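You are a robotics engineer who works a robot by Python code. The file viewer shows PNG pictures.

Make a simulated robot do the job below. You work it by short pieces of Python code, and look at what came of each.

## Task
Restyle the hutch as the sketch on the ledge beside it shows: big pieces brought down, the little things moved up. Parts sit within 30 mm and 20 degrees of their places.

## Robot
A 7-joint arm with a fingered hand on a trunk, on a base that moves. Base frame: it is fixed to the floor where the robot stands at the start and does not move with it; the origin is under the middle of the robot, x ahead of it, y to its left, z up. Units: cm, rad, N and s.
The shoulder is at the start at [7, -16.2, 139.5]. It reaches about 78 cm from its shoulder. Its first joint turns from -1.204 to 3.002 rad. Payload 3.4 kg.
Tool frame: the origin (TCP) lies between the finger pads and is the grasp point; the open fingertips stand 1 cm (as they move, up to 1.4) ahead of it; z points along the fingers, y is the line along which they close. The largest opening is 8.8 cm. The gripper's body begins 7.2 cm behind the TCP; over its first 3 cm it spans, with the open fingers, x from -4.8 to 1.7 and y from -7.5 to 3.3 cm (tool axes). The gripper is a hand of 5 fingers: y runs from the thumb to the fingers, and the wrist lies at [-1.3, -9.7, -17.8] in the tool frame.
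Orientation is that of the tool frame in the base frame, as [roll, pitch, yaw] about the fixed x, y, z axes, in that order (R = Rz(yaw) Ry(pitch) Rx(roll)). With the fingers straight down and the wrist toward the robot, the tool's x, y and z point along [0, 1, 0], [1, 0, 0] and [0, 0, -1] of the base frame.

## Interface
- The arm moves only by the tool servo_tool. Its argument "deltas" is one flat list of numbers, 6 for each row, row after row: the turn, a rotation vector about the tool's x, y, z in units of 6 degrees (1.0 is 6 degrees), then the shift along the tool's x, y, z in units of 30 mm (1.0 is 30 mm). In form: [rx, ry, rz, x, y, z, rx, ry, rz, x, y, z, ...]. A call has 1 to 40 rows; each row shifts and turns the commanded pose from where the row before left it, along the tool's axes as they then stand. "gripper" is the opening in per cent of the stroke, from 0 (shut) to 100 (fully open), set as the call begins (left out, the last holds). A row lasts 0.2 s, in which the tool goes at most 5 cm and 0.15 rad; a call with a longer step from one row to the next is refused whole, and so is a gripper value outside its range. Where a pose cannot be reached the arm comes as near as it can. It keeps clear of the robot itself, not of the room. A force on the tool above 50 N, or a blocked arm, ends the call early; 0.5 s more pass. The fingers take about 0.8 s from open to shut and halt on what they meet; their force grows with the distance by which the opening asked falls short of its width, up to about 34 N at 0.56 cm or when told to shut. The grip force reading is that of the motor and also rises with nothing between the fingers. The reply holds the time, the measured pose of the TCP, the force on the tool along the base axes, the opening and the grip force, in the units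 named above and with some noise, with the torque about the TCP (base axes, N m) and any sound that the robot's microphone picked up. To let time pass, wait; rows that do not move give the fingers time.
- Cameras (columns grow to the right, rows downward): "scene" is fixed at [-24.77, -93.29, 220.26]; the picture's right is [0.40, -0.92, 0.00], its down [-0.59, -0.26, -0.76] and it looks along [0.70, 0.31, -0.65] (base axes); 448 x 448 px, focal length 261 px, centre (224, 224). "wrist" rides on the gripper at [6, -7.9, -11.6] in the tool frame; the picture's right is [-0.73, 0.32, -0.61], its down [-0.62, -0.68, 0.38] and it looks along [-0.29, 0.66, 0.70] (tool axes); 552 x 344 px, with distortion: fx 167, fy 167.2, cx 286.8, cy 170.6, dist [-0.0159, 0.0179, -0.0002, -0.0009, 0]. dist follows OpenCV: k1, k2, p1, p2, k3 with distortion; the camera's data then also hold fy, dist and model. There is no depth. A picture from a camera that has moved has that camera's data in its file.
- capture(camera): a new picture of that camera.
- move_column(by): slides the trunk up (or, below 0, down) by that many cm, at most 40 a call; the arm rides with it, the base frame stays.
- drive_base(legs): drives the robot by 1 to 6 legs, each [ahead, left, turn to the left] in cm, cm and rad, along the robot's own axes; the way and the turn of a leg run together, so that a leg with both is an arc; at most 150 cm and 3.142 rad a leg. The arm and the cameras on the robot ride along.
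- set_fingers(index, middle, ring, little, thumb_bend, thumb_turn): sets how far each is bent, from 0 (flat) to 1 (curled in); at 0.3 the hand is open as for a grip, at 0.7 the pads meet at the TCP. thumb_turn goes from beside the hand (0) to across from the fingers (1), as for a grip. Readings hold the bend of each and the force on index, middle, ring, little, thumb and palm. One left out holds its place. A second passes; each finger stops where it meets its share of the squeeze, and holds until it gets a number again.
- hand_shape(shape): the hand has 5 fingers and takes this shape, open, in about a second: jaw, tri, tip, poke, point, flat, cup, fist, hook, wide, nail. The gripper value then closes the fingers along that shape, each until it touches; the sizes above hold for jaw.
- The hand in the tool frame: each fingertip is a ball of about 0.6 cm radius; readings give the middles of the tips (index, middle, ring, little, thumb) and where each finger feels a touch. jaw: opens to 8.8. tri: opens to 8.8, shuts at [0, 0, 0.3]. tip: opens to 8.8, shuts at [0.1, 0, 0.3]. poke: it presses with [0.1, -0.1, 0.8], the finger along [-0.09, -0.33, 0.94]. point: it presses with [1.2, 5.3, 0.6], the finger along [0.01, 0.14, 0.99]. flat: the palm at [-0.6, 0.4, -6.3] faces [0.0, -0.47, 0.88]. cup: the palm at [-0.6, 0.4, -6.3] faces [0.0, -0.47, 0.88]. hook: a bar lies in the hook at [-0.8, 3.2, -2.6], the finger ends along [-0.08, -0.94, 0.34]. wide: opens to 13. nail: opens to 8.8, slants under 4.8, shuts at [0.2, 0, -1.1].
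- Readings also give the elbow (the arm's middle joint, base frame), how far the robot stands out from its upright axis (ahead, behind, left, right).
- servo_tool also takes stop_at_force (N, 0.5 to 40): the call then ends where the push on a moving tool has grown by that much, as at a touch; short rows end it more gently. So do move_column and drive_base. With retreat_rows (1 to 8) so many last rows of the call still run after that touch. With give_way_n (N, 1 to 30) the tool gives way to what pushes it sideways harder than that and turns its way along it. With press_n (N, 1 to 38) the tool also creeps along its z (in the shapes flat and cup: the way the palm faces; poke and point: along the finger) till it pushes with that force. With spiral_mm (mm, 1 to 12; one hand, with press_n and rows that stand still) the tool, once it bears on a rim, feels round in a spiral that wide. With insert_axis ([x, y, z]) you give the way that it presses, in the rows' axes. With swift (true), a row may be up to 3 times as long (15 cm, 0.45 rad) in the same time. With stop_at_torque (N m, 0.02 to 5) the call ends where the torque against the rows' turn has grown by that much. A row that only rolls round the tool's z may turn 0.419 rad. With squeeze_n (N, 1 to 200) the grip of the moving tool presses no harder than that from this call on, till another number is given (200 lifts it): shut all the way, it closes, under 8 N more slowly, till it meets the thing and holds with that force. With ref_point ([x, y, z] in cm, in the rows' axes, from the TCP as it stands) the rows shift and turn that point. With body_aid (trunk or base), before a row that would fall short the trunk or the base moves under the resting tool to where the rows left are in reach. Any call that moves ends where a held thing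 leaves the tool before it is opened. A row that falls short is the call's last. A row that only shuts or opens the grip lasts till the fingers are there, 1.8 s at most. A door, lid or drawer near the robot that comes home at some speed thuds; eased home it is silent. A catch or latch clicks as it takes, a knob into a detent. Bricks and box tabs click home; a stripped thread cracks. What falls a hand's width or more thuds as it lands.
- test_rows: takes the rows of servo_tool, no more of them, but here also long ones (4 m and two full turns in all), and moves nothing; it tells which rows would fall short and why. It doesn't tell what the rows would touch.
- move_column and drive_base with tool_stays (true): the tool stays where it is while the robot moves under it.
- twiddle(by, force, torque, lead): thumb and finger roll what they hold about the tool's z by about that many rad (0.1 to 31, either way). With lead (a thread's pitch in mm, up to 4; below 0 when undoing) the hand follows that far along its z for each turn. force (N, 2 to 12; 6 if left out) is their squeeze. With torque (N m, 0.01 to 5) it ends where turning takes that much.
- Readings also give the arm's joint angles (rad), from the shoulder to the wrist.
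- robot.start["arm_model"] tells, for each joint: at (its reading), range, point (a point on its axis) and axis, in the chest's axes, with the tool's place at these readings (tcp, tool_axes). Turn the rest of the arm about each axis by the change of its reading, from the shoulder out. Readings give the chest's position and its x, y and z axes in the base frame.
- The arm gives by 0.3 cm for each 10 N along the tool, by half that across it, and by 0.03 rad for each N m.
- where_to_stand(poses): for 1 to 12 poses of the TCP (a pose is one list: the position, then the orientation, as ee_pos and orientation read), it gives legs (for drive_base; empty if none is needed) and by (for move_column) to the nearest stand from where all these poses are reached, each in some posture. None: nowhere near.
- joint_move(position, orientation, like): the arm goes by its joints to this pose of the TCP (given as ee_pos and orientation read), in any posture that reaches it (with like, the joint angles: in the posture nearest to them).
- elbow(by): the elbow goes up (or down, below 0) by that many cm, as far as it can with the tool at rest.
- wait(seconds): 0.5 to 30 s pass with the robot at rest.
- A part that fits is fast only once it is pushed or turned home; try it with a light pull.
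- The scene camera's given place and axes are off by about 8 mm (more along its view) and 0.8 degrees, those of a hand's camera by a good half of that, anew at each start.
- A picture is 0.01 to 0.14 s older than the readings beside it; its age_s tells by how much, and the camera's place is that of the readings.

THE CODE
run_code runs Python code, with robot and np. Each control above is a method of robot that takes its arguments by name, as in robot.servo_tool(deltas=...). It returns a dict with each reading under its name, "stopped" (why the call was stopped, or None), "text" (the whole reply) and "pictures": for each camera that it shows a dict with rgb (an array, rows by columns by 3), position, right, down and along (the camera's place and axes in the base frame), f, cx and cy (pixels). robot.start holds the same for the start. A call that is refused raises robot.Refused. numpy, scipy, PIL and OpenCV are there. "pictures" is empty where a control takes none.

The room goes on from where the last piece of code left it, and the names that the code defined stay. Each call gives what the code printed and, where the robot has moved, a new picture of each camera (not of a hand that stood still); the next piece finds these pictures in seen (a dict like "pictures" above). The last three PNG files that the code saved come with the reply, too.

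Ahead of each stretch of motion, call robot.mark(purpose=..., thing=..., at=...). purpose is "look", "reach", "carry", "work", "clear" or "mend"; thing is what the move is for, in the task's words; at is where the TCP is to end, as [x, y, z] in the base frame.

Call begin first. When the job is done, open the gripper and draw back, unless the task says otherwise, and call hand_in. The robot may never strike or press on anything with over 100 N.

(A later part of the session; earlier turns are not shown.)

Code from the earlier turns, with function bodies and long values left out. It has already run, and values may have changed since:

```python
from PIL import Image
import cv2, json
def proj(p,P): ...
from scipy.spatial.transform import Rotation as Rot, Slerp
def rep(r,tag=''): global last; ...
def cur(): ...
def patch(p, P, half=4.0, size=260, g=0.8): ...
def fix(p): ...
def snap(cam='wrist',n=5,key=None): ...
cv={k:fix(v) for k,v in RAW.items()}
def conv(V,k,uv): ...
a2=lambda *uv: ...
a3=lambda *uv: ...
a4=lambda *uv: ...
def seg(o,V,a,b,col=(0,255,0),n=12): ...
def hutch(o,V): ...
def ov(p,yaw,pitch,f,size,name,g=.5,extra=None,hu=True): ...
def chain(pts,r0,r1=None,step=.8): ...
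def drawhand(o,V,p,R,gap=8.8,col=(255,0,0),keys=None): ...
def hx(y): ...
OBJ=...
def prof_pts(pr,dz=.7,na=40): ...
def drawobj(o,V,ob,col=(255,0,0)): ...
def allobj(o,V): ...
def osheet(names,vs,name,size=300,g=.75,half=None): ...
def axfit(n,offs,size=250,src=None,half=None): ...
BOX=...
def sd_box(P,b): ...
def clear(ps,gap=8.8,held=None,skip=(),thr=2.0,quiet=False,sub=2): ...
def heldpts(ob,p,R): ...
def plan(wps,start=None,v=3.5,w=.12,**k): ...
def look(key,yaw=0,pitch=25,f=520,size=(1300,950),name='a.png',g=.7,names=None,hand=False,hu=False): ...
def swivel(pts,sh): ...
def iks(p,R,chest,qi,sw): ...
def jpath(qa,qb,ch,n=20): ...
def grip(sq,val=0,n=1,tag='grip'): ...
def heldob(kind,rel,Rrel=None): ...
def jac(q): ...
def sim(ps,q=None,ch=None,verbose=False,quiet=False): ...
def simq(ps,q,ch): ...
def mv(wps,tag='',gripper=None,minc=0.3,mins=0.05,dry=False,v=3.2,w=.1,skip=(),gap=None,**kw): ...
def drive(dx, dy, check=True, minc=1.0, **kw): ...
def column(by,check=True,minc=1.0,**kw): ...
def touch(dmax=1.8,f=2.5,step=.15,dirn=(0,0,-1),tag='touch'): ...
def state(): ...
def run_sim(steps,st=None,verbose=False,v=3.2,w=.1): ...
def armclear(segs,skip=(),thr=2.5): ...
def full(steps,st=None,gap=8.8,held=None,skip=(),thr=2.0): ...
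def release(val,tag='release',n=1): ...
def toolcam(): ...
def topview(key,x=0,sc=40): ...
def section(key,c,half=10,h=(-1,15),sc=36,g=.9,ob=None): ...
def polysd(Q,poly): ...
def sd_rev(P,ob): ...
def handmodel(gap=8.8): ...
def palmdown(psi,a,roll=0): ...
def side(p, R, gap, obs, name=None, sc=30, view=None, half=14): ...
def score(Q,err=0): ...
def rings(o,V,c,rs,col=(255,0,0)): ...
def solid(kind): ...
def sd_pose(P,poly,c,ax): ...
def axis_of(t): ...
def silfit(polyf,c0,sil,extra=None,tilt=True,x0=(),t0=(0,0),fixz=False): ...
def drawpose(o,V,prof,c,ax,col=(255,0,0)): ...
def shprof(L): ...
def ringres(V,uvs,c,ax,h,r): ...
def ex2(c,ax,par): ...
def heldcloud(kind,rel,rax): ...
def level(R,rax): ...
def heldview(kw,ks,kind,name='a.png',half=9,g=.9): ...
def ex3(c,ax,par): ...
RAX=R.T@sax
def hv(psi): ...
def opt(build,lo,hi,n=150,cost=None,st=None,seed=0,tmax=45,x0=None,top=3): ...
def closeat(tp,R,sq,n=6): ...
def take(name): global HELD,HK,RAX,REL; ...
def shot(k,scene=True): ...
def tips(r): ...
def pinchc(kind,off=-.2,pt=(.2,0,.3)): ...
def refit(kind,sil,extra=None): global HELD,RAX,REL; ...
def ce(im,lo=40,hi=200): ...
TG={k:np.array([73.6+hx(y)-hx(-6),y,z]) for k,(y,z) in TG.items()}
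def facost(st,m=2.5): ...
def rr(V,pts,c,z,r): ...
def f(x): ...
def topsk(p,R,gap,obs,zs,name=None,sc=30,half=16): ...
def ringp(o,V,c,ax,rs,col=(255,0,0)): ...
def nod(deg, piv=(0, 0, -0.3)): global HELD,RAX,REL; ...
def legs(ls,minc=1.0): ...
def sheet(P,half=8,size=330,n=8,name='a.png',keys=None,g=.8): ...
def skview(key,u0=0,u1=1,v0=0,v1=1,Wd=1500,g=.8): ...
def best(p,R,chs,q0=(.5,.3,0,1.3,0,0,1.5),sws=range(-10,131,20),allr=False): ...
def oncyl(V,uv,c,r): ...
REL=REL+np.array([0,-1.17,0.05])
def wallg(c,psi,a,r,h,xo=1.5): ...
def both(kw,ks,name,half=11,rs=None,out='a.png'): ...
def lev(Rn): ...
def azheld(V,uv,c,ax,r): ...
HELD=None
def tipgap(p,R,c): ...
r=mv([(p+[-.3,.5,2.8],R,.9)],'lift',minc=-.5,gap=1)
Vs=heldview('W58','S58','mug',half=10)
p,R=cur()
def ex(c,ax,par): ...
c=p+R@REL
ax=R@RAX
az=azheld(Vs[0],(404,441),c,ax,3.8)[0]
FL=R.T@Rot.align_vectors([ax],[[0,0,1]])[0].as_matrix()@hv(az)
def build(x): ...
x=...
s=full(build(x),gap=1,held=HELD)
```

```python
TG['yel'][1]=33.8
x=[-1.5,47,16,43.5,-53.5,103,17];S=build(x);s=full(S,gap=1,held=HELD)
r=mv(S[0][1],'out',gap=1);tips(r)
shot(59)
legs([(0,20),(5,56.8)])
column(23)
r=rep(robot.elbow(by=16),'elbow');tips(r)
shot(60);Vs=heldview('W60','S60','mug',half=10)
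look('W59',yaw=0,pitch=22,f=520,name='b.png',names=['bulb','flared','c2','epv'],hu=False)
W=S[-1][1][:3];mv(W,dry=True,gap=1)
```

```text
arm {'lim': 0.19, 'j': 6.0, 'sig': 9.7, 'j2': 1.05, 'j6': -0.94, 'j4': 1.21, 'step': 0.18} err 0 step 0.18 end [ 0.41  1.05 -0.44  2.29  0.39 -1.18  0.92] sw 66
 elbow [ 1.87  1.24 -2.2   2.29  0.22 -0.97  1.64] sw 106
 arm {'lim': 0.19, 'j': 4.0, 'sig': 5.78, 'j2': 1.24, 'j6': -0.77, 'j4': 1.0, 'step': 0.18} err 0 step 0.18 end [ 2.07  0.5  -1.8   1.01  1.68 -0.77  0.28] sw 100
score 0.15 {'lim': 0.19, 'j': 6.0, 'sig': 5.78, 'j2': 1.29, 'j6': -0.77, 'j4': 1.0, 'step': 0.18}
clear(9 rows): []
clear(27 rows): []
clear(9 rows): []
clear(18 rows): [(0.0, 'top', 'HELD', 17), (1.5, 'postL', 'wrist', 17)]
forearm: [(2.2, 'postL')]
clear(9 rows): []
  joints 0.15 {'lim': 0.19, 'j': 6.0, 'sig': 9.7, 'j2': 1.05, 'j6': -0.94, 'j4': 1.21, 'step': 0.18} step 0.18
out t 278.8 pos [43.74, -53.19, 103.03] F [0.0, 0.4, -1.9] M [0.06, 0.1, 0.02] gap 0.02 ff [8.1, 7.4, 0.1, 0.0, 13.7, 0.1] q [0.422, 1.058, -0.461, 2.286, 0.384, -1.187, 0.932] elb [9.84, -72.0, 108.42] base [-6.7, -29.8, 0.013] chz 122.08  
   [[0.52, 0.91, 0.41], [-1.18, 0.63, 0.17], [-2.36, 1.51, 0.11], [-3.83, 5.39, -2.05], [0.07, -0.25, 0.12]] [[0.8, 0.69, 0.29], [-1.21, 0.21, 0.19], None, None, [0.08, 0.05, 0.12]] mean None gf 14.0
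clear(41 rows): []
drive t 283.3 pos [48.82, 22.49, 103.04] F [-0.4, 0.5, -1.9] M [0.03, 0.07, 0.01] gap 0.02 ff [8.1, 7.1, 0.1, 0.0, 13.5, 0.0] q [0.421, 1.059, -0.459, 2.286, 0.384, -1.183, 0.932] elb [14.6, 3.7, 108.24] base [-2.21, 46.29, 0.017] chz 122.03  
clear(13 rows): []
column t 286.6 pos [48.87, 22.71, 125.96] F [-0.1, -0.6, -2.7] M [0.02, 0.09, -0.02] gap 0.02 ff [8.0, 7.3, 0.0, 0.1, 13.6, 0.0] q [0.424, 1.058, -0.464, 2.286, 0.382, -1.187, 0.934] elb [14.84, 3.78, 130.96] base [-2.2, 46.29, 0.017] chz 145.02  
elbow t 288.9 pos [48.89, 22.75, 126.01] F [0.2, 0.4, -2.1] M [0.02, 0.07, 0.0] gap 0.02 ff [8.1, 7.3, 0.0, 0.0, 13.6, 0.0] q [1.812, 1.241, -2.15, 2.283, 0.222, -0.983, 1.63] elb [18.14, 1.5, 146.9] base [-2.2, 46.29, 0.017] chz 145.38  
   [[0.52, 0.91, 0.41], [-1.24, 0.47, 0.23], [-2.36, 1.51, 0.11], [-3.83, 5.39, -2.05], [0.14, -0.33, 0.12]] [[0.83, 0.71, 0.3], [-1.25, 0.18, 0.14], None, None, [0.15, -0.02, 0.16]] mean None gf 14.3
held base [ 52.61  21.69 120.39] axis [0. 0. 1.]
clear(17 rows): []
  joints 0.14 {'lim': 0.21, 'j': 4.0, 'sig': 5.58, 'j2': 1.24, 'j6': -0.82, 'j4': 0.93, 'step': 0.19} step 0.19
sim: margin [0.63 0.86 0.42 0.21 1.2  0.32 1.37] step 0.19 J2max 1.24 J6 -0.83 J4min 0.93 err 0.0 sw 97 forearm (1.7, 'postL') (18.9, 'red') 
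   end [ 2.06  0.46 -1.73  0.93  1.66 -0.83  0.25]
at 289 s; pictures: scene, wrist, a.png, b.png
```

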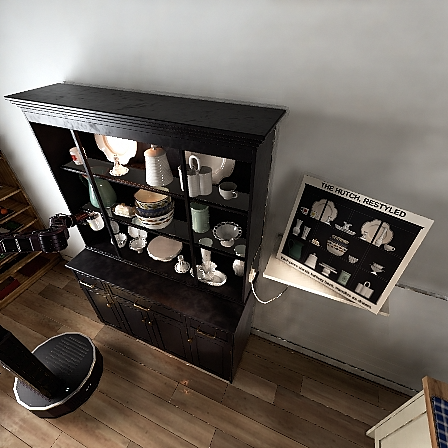

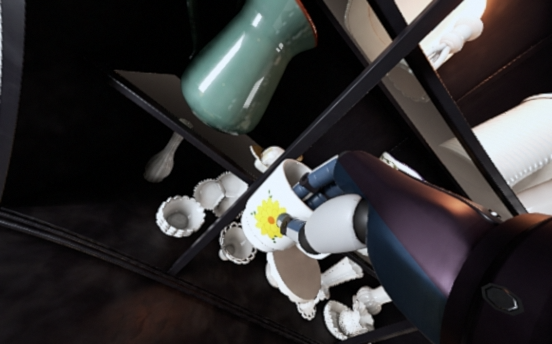

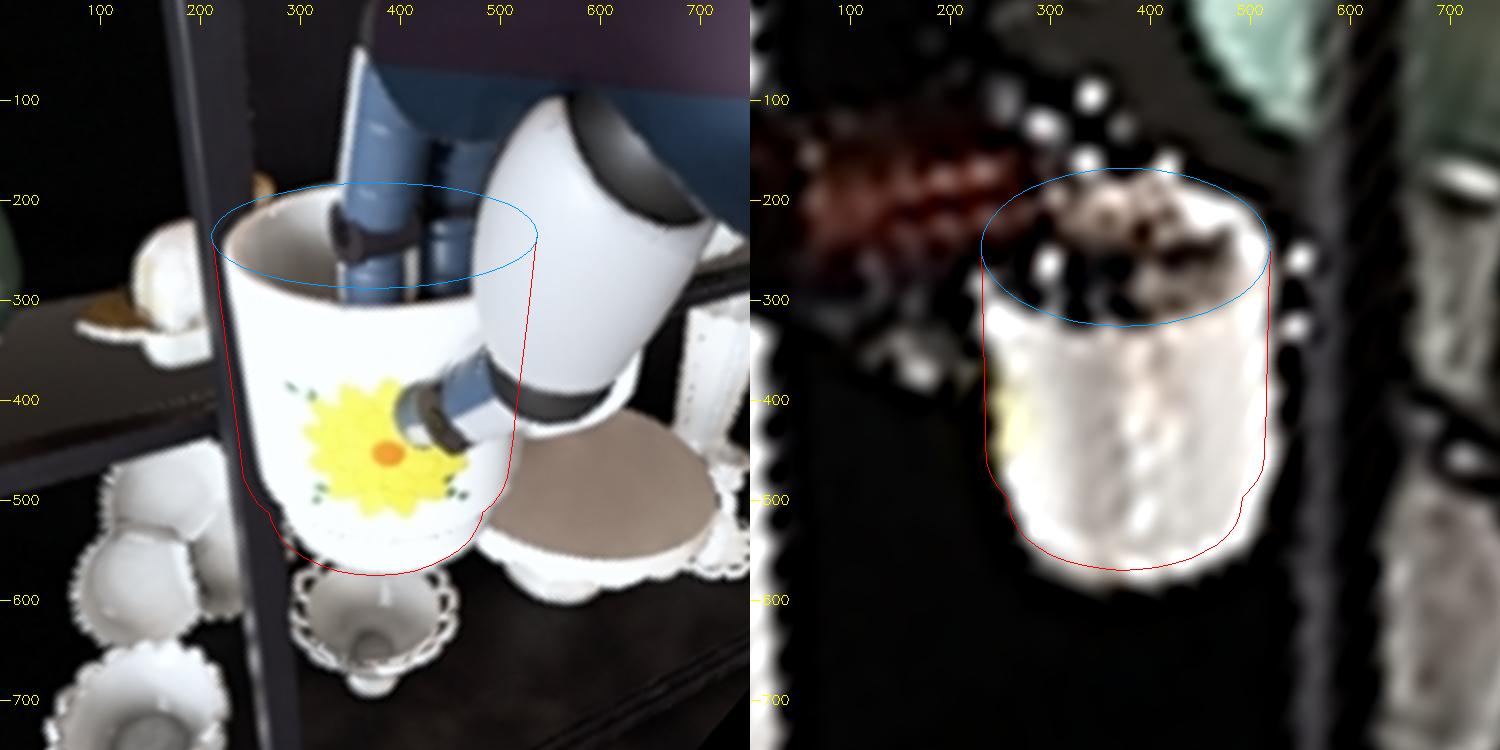

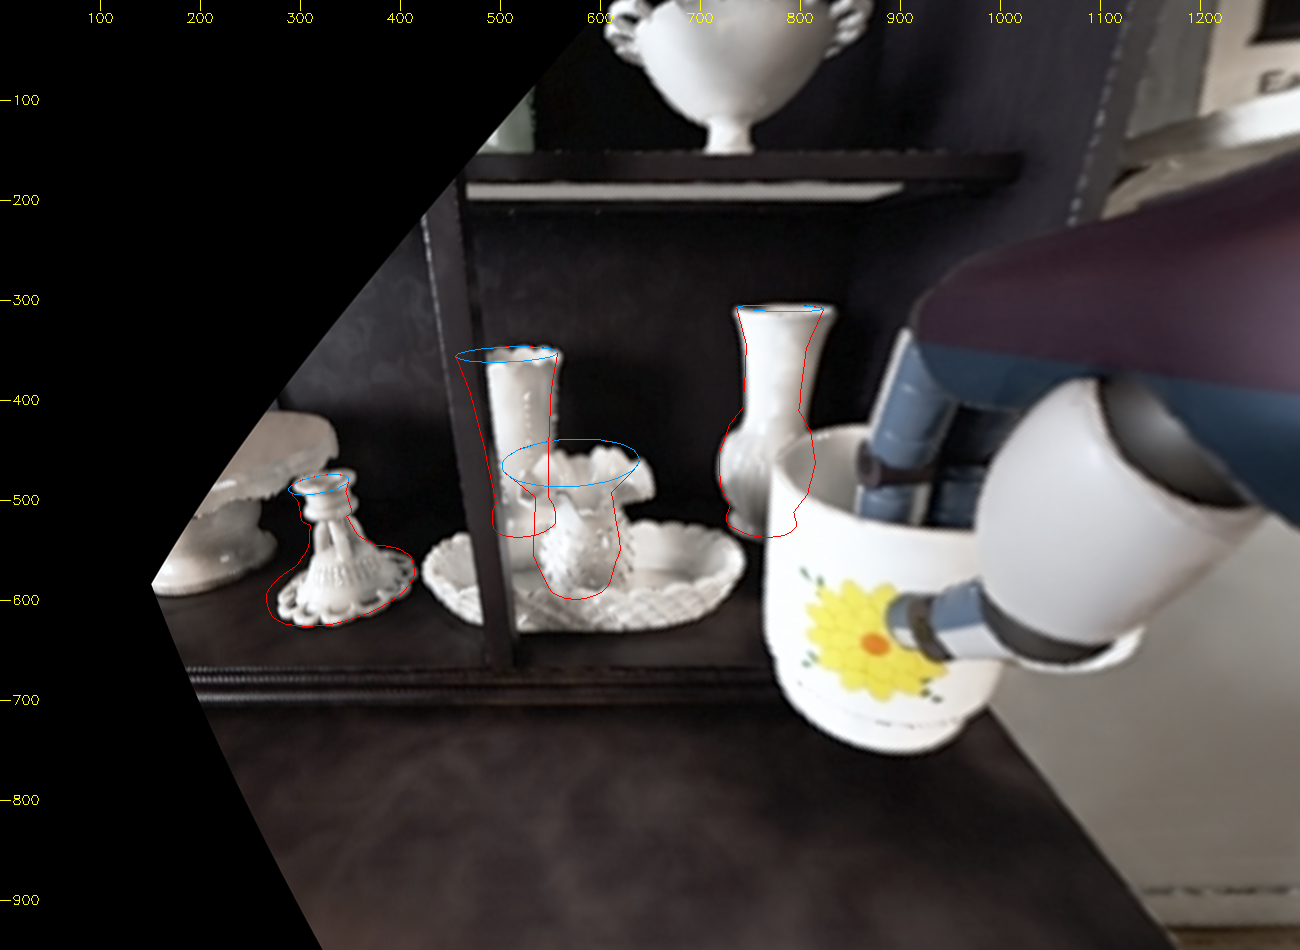

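```python
Rt=lev(palmdown(16,23));t=TG['yel']-Rt@REL
r=mv([((50,34,150),lev(palmdown(8,23))),((55,34.7,156),lev(palmdown(11,23))),((63,34.3,156.2),lev(palmdown(14,23)),2.5)],'up',gap=1);tips(r)
shot(61,False)
r=mv([(t+[0,0,1.3],Rt,1.5)],'in',gap=1,stop_at_force=4);tips(r)
shot(62);Vs=heldview('W62','S62','mug',half=10)
look('W61',yaw=0,pitch=25,f=480,name='b.png',names=['red','c1'],hu=True)
```

```text
clear(16 rows): []
  joints 0.19 {'lim': 0.19, 'j': 4.0, 'sig': 7.61, 'j2': 1.24, 'j6': -0.88, 'j4': 1.36, 'step': 0.14} step 0.14
up t 293.3 pos [62.92, 34.21, 156.02] F [-0.3, 1.0, -1.3] M [0.04, 0.09, 0.01] gap 0.02 ff [8.1, 6.8, 0.0, 0.1, 13.4, 0.0] q [2.19, 0.637, -1.766, 1.374, 1.442, -0.913, 0.651] elb [27.48, 14.1, 160.31] base [-2.2, 46.29, 0.017] chz 144.94  
   [[0.52, 0.91, 0.41], [-1.24, 0.47, 0.23], [-2.36, 1.51, 0.11], [-3.83, 5.39, -2.05], [0.14, -0.33, 0.12]] [[0.73, 0.7, 0.35], [-1.21, 0.23, 0.2], None, None, [0.06, 0.0, 0.15]] mean None gf 14.0
clear(7 rows): [(1.3, 'top', 'HELD', 5.5)]
  joints 0.24 {'lim': 0.5, 'j': 6.0, 'sig': 5.75, 'j2': 0.64, 'j6': -0.84, 'j4': 0.95, 'step': 0.09} step 0.09
in t 296.4 pos [69.18, 33.83, 155.03] F [0.5, 0.1, -2.6] M [0.02, 0.06, -0.01] gap 0.02 ff [8.1, 6.7, 0.0, 0.0, 13.3, 0.0] q [2.066, 0.478, -1.721, 0.972, 1.604, -0.84, 0.314] elb [30.95, 18.42, 158.21] base [-2.2, 46.29, 0.017] chz 145.04  
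   [[0.52, 0.91, 0.41], [-1.24, 0.47, 0.23], [-2.36, 1.51, 0.11], [-3.83, 5.39, -2.05], [0.14, -0.33, 0.12]] [[0.79, 0.72, 0.31], [-1.23, 0.2, 0.11], None, None, [0.09, -0.02, 0.21]] mean None gf 13.9
held base [ 73.09  33.86 149.44] axis [-0.  0.  1.]
at 296 s; pictures: scene, wrist, a.png, b.png
```

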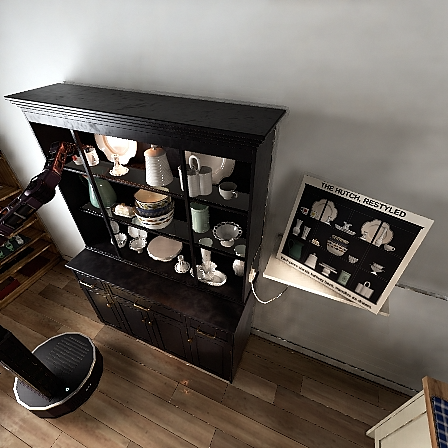

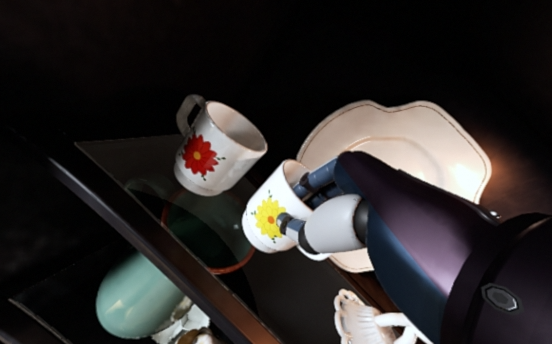

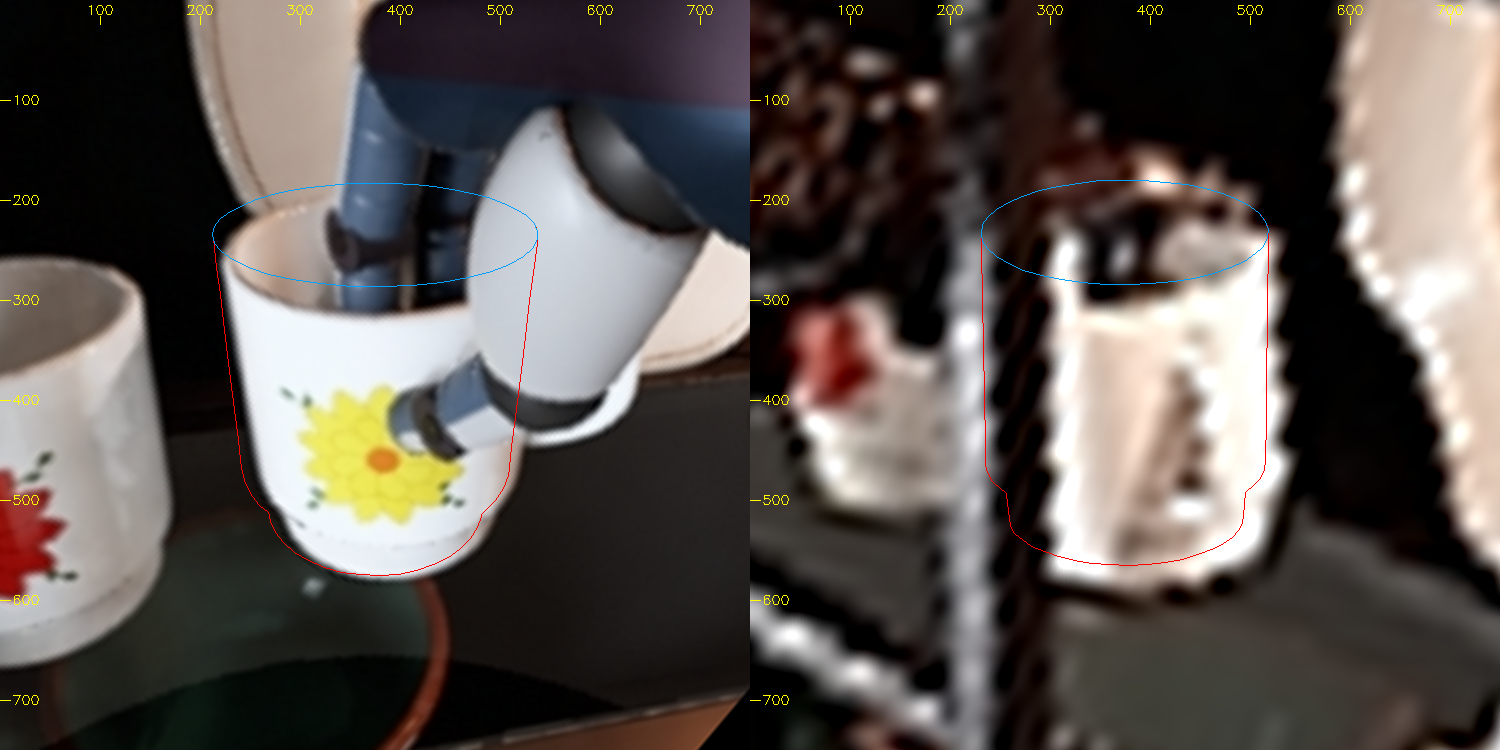

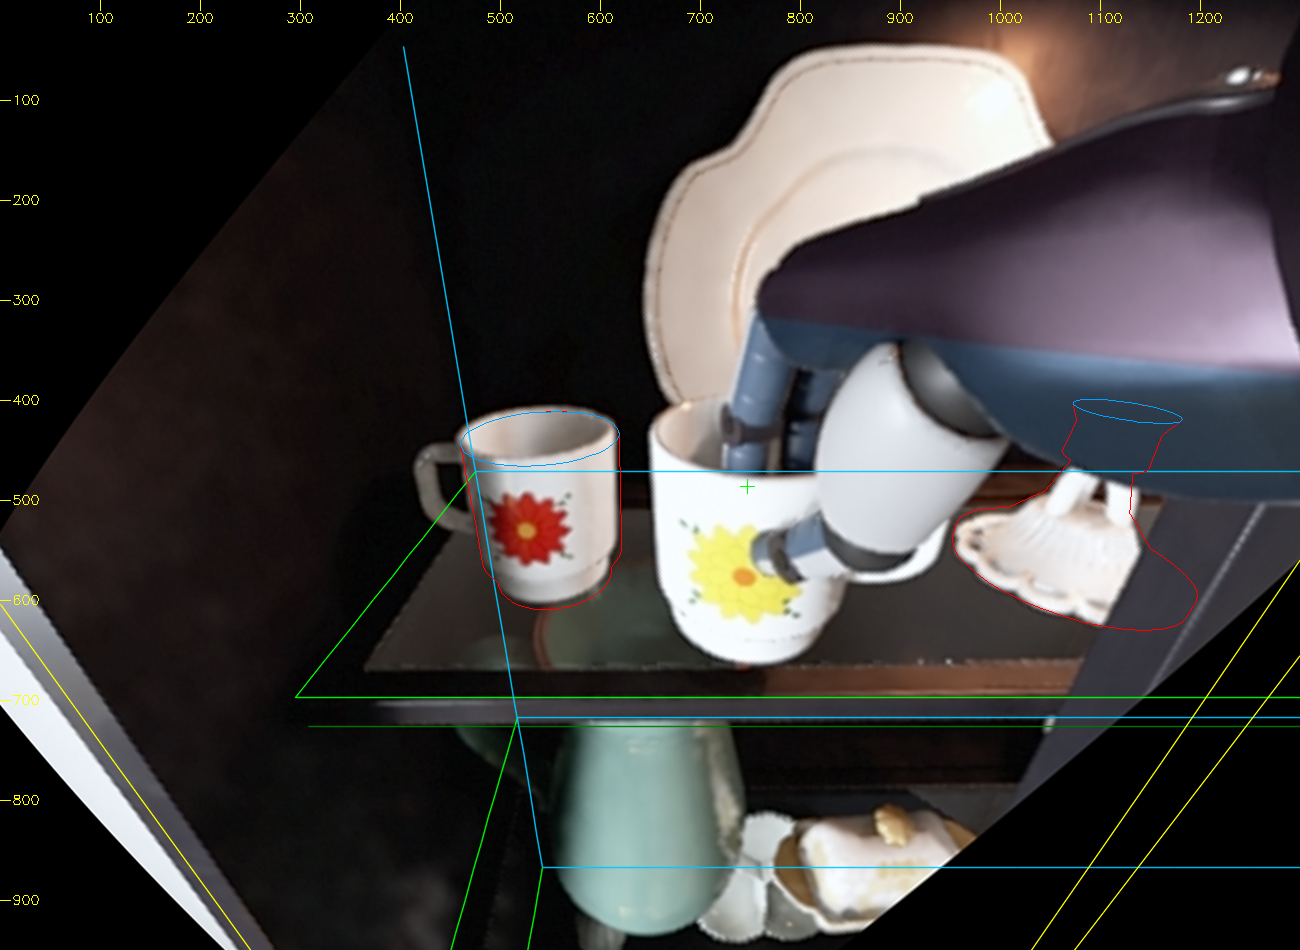

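```python
r=touch(2.2,f=2.8,step=.15);assert r['stopped']
p,R=cur();c=p+R@REL;print(c)
robot.mark(purpose='clear',thing='yellow flower mug',at=[52,35,158])
r=rep(robot.set_fingers(index=.55,middle=.56,ring=.54,thumb_bend=.58),'open');tips(r)
HELD=None;OBJ['yel']=('mug',c[0]+.2,c[1]-.2,147.9)
shot(63);Vs=both('W63','S63','yel',half=10)
# the left post, from several views
O=[];VP=[]
for k in ('W37','W60','W61','W42','W41','W45'):
    V=patch(cv[k],[60.5,23,cv[k]['position'][2]-(12 if k=='W61' else 3)],6,400,.55);o=V['rgb'].copy()
    for x_,y_,col in ((59.4,23.9,(255,255,0)),(59.4,22.1,(255,0,0)),(61.7,23.9,(0,255,0)),(61.7,22.1,(0,120,255))):
        uv=proj(V,[[x_,y_,z] for z in (V['position'][2]-22,V['position'][2]+3)]);cv2.line(o,tuple(uv[0].astype(int)),tuple(uv[1].astype(int)),col,1)
    cv2.putText(o,k+str(V['position'].round()),(4,16),0,.5,(0,255,255),1);O.append(o);VP.append(V)
Image.fromarray(np.vstack([np.hstack(O[:3]),np.hstack(O[3:])])).save('b.png')
```

```text
touch t 299.0 pos [69.14, 33.83, 153.76] F [0.2, 0.4, 0.1] M [-0.01, 0.05, -0.01] gap 0.02 ff [8.3, 6.9, 0.1, 0.0, 13.4, 0.1] q [2.051, 0.497, -1.728, 1.014, 1.574, -0.819, 0.347] elb [30.63, 18.03, 157.82] base [-2.2, 46.29, 0.017] chz 144.93 STOP stopped in row 10: the force on the tool changed by as much as was asked; the commanded pose now lies on the row's line, as far along as the tool got
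[ 73.04  33.9  148.16]
open t 300.3 pos [69.15, 33.8, 153.77] F [0.5, 0.4, 0.0] M [-0.01, -0.01, 0.02] gap 2.87 ff [0.0, 0.1, 0.1, 0.1, 0.1, 0.0] q [2.051, 0.492, -1.724, 1.0, 1.583, -0.829, 0.335] elb [31.1, 18.31, 157.86] base [-2.2, 46.29, 0.017] chz 144.93  
   [[0.51, 2.34, 0.39], [-1.0, 2.07, 0.43], [-2.28, 2.37, 0.08], [-3.83, 5.39, -2.05], [-0.37, -2.08, 0.25]] None mean [-0.15, 0.16, -0.01] gf 0.0
at 300 s; pictures: scene, wrist, a.png, b.png
```

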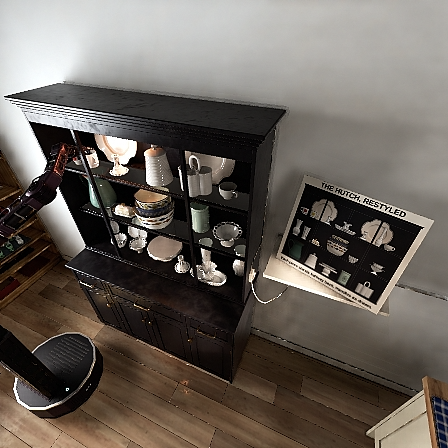

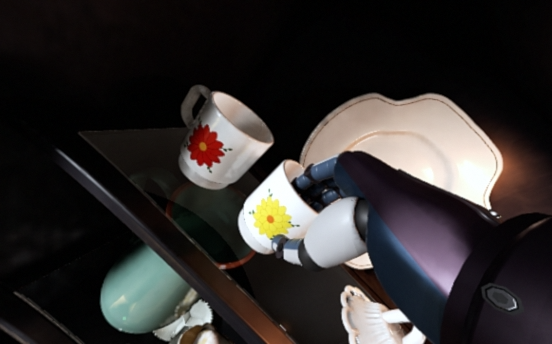

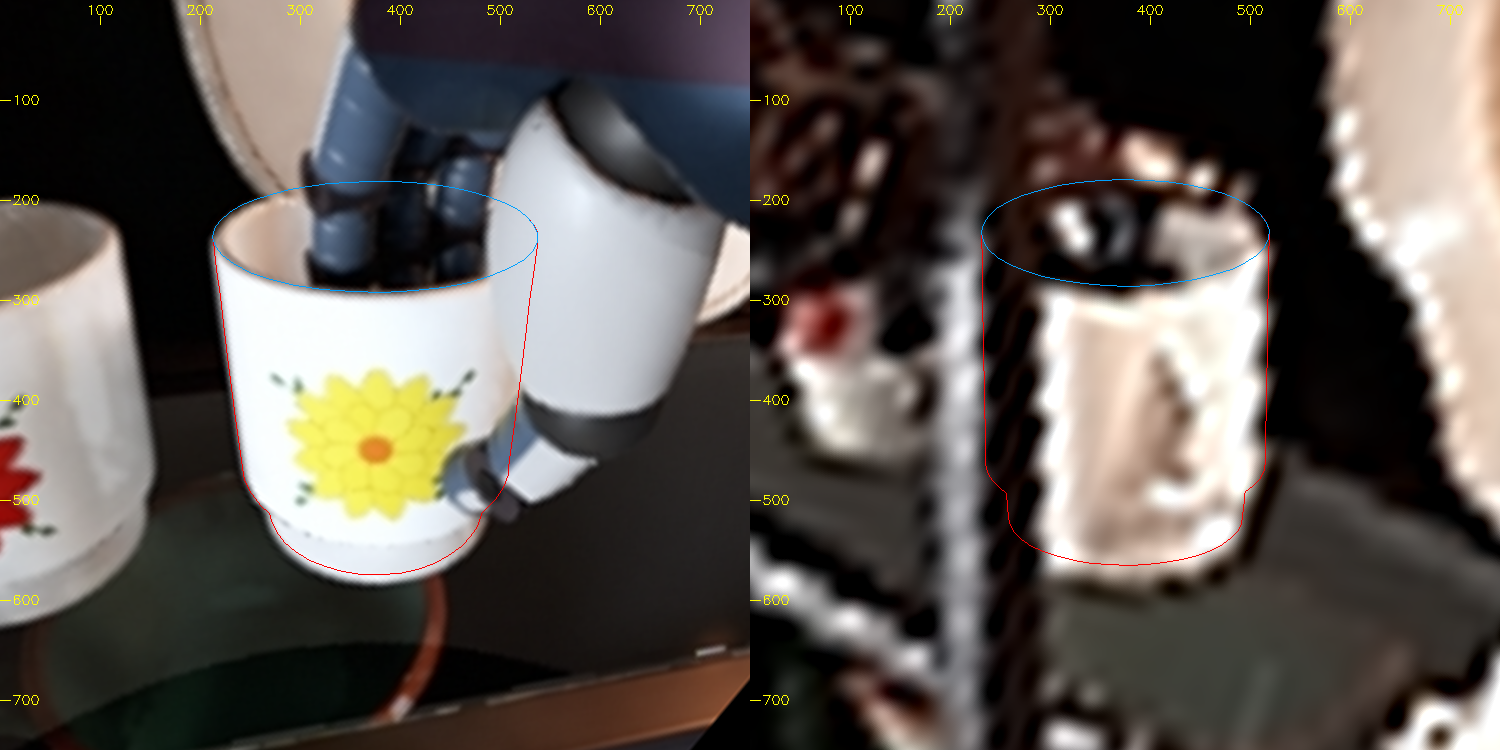

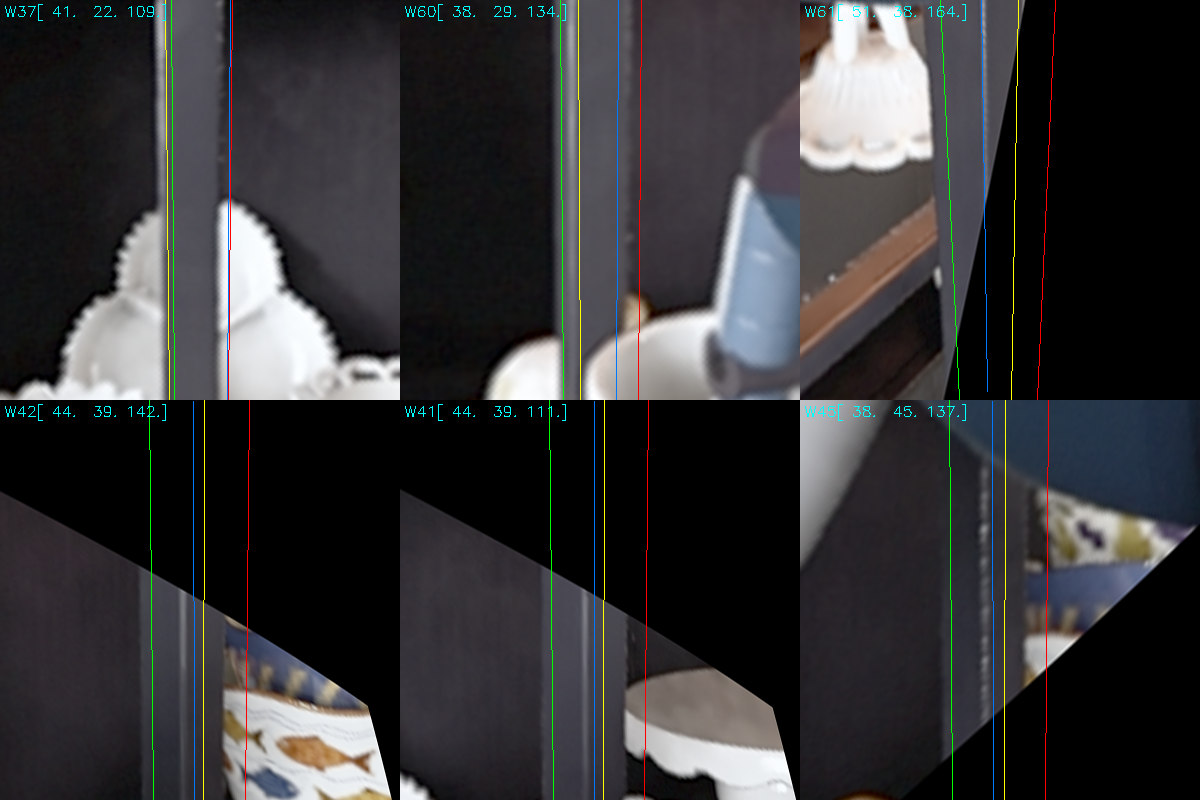

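```python
BOX['postL']=(59.9,61.9,22.2,24.2,80,176);OBJ['yel']=('mug',73.1,33.6,147.75)
cp=np.array(OBJ['compote'][1:4]);O=[]
for a,r_,h_,gp in ((50,4.15,6.4,3.2),(42,4.25,6.7,2.6)):
    g,Rg=wallg(cp+[0,0,4.2],0,a,r_,h_,0);O.append(side(g+Rg[:,1]*.3,Rg,gp,[OBJ['compote'],('sherbet',*(cp+[0,0,4.2]))],sc=28,half=13))
Image.fromarray(np.hstack(O)).save('a.png')
sh=np.array(OBJ['sherbet'][1:4]);p0,R0=cur()
OUT=[(p0+[0,0,3.8],R0,1.3),(p0+[-6,0,4.2],palmdown(13,28),2.5)]
def build(x):
    bx,by,cz,psi,e1,y1,z1,x1=x
    g,Rg=wallg(sh,psi,46,4.15,6.5,1.0);pre=g-Rg[:,2]*6+Rg[:,1]*.4
    S=[('arm',OUT+[((54,33,156),palmdown(psi,40)),((x1,y1,z1),palmdown(psi,46))])]
    if abs(e1)>3: S+=[('elbow',e1)]
    if np.hypot(bx+2.2,by-46.3)>3: S+=[('base',[bx+2.2,by-46.3,0])]
    return S+[('base',[0,0,cz-145]),('arm',[(pre,Rg),(g,Rg)]),('arm',[(g+[0,0,3],Rg),((48,12,100),Rg)])]
x=opt(build,[-6,30,108,0,-22,14,125,49],[0,47,122,20,0,28,138,53],n=150,cost=lambda x,s:facost(s)+.02*(abs(x[4])>3)+.02*(np.hypot(x[0]+2.2,x[1]-46.3)>3),tmax=50)
```

```text
0.106 [ -6.   34.1 112.6  20.    0.   27.4 131.6  49.8] 0.13 {'lim': 0.22, 'j': 4.0, 'sig': 3.81, 'j2': 1.37, 'j6': -0.04, 'j4': 0.88, 'step': 0.2} [ 1.55  1.37 -1.83  2.16 -0.34 -0.46  1.84]
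0.104 [ -6.   34.9 111.4  19.3   0.   28.  128.   49.9] 0.12 {'lim': 0.22, 'j': 4.0, 'sig': 3.78, 'j2': 1.38, 'j6': -0.06, 'j4': 0.88, 'step': 0.21} [ 1.68  1.38 -1.92  2.16 -0.29 -0.45  1.81]
0.103 [ -6.   33.6 110.   18.9  -1.1  27.1 131.2  50.2] 0.12 {'lim': 0.23, 'j': 4.0, 'sig': 4.73, 'j2': 1.36, 'j6': -0.14, 'j4': 0.88, 'step': 0.21} [ 1.71  1.36 -1.9   2.2  -0.16 -0.5   1.72]
150 tries
at 300 s; pictures: a.png
```

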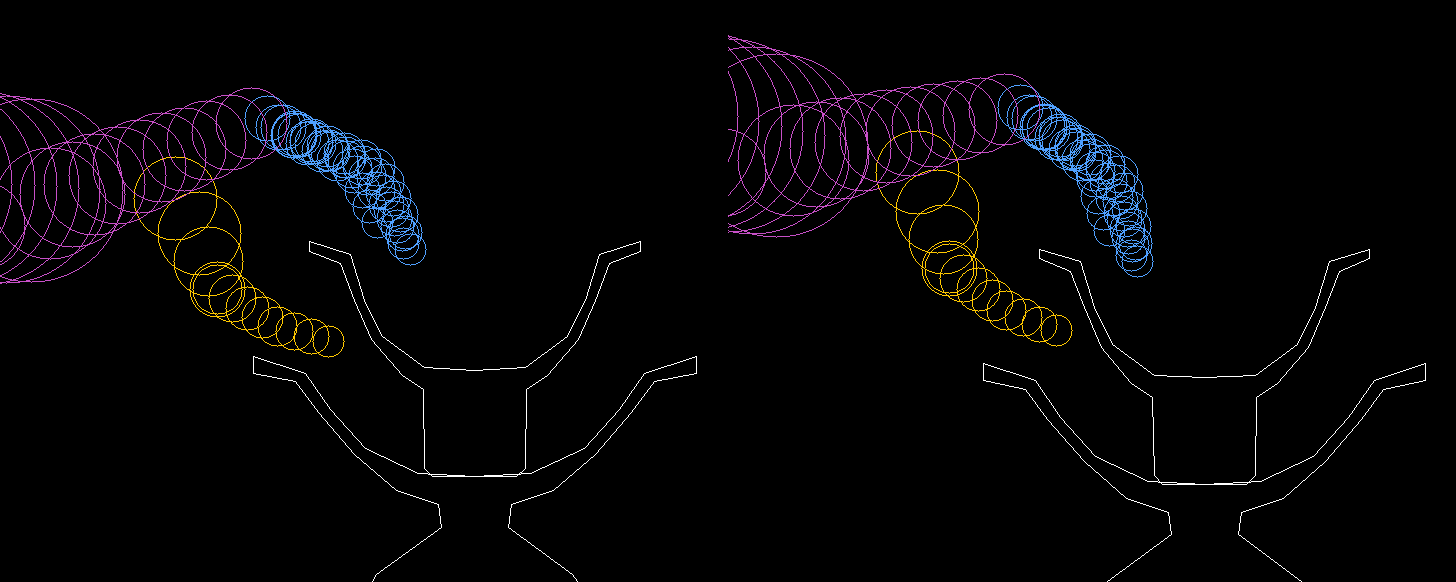

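```python
for x in ([-5,37,114,10,-20,26,132,50.5],[-5,37,114,10,-14,26,130,50.5],[-2.2,46.3,114,8,-22,18,132,51]):
    print(x);s=full(build(x),gap=3.2,skip=('sherbet','yel'))
```

```text
[-5, 37, 114, 10, -20, 26, 132, 50.5]
 arm {'lim': 0.18, 'j': 4.0, 'sig': 5.4, 'j2': 1.28, 'j6': -0.83, 'j4': 0.87, 'step': 0.23} err 0 step 0.23 end [ 1.65  1.28 -1.98  2.32 -0.27 -0.88  1.81] sw 102
 elbow [ 0.23  0.82 -0.17  2.32  0.27 -0.88  0.65] sw 50
 arm {'lim': 0.2, 'j': 4.0, 'sig': 6.28, 'j2': 0.82, 'j6': -0.3, 'j4': 1.32, 'step': 0.15} err 0 step 0.15 end [ 0.71  0.62 -0.55  1.32  0.46 -0.3   0.35] sw 49
 arm {'lim': 0.29, 'j': 4.0, 'sig': 6.28, 'j2': 0.94, 'j6': -0.3, 'j4': 1.32, 'step': 0.15} err 0 step 0.15 end [ 0.12  0.94 -0.07  2.22  0.37 -0.68  0.65] sw 57
score 0.1 {'lim': 0.18, 'j': 4.0, 'sig': 5.4, 'j2': 1.3, 'j6': -0.3, 'j4': 0.87, 'step': 0.23}
clear(18 rows): [(1.8, 'postL', 'wrist', 2)]
clear(5 rows): []
clear(12 rows): []
clear(9 rows): []
clear(9 rows): []
forearm: []
[-5, 37, 114, 10, -14, 26, 130, 50.5]
 arm {'lim': 0.18, 'j': 4.0, 'sig': 5.41, 'j2': 1.26, 'j6': -0.83, 'j4': 0.87, 'step': 0.22} err 0 step 0.22 end [ 1.59  1.26 -1.99  2.29 -0.36 -0.89  1.87] sw 104
 elbow [ 0.31  1.04 -0.45  2.29  0.02 -0.78  1.06] sw 68
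 arm {'lim': 0.22, 'j': 4.0, 'sig': 7.06, 'j2': 1.04, 'j6': -0.26, 'j4': 1.32, 'step': 0.14} err 0 step 0.14 end [ 0.79  0.71 -0.76  1.32  0.19 -0.26  0.78] sw 60
 arm {'lim': 0.29, 'j': 4.0, 'sig': 7.03, 'j2': 1.2, 'j6': -0.26, 'j4': 1.32, 'step': 0.15} err 0 step 0.15 end [ 0.22  1.2  -0.34  2.22  0.07 -0.62  1.14] sw 76
score 0.11 {'lim': 0.18, 'j': 4.0, 'sig': 5.41, 'j2': 1.29, 'j6': -0.26, 'j4': 0.87, 'step': 0.22}
clear(19 rows): [(1.8, 'postL', 'wrist', 2)]
clear(5 rows): []
clear(12 rows): []
clear(9 rows): []
clear(9 rows): []
forearm: []
[-2.2, 46.3, 114, 8, -22, 18, 132, 51]
 arm {'lim': 0.25, 'j': 4.0, 'sig': 5.4, 'j2': 1.46, 'j6': -0.6, 'j4': 0.87, 'step': 0.23} err 0 step 0.23 end [ 1.7   1.46 -2.01  2.18 -0.33 -0.6   1.85] sw 101
 elbow [ 0.12  0.71  0.19  2.18  0.64 -0.82  0.21] sw 39
 arm {'lim': 0.33, 'j': 4.0, 'sig': 3.74, 'j2': 0.75, 'j6': -0.32, 'j4': 1.31, 'step': 0.15} err 0 step 0.15 end [ 0.58  0.7  -0.29  1.31  1.05 -0.32 -0.29] sw 46
 arm {'lim': 0.39, 'j': 4.0, 'sig': 3.74, 'j2': 0.88, 'j6': -0.32, 'j4': 1.31, 'step': 0.14} err 0 step 0.14 end [-0.16  0.88  0.4   2.12  0.89 -0.6   0.12] sw 52
score 0.1 {'lim': 0.25, 'j': 4.0, 'sig': 3.74, 'j2': 1.47, 'j6': -0.32, 'j4': 0.87, 'step': 0.23}
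clear(19 rows): [(1.8, 'postL', 'wrist', 2)]
clear(12 rows): []
clear(8 rows): []
clear(9 rows): []
forearm: []
at 300 s; pictures: none, as the robot has not moved
```

```python
S=build([-5,37,114,10,-17,26,131,50.5])
mv(S[0][1],'out',skip=('yel',),gap=3.2)
shot(64)
robot.mark(purpose='reach',thing='small lace bowl',at=[66,13.4,92.7])
r=rep(robot.elbow(by=-17),'elbow')
legs([(-2.8,-9.3)]);column(-31)
shot(65,False)
g,Rg=wallg(sh,10,46,4.15,6.5,1.0);pre=g-Rg[:,2]*6+Rg[:,1]*.4
mv([(pre+[-4,0,2],Rg),(pre,Rg,2)],'pre',gripper=36,gap=3.2)
shot(66);Vs=both('W66','S66','sherbet',half=9)
look('W65',yaw=0,pitch=22,f=520,name='b.png',names=['sherbet','bowl','bud','stand'],hu=False)
```

```text
clear(19 rows): []
  joints 0.11 {'lim': 0.18, 'j': 4.0, 'sig': 5.42, 'j2': 1.27, 'j6': -0.83, 'j4': 0.87, 'step': 0.22} step 0.22
out t 305.3 pos [50.53, 25.78, 130.95] F [0.0, -1.1, 0.5] M [-0.01, 0.0, 0.0] gap 2.91 ff [0.0, 0.0, 0.0, 0.1, 0.0, 0.0] q [1.571, 1.29, -1.946, 2.302, -0.33, -0.88, 1.822] elb [16.85, 1.16, 144.19] base [-2.2, 46.29, 0.017] chz 145.25  
elbow t 307.6 pos [50.56, 25.79, 130.96] F [0.1, 0.4, 0.5] M [-0.01, 0.01, 0.0] gap 2.91 ff [0.0, 0.0, 0.0, 0.0, 0.0, 0.1] q [0.234, 0.944, -0.272, 2.302, 0.154, -0.808, 0.845] elb [12.93, 5.57, 127.65] base [-2.2, 46.29, 0.017] chz 144.98  
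clear(6 rows): []
drive t 309.5 pos [47.5, 16.77, 131.06] F [-0.7, 0.5, 0.2] M [0.04, 0.0, 0.01] gap 2.91 ff [0.0, 0.0, 0.0, 0.1, 0.0, 0.0] q [0.232, 0.942, -0.272, 2.306, 0.148, -0.81, 0.852] elb [9.62, -3.76, 127.36] base [-4.3, 36.85, 0.007] chz 144.96  
clear(17 rows): []
column t 313.7 pos [47.39, 16.72, 100.2] F [0.5, 0.3, -0.6] M [0.01, -0.05, 0.0] gap 2.91 ff [0.0, 0.1, 0.0, 0.0, 0.1, 0.0] q [0.23, 0.942, -0.269, 2.307, 0.152, -0.81, 0.85] elb [9.71, -3.69, 96.54] base [-4.29, 36.86, 0.009] chz 114.13  
clear(8 rows): []
  joints 0.19 {'lim': 0.21, 'j': 4.0, 'sig': 7.67, 'j2': 0.94, 'j6': -0.43, 'j4': 1.59, 'step': 0.14} step 0.14
pre t 316.3 pos [62.19, 12.66, 96.83] F [-0.1, 0.7, -0.9] M [0.05, 0.01, -0.02] gap 3.2 ff [0.1, 0.0, 0.0, 0.0, 0.0, 0.0] q [0.668, 0.799, -0.562, 1.59, 0.372, -0.429, 0.592] elb [18.72, -0.0, 97.99] base [-4.29, 36.86, 0.009] chz 114.05
at 316 s; pictures: scene, wrist, a.png, b.png
```

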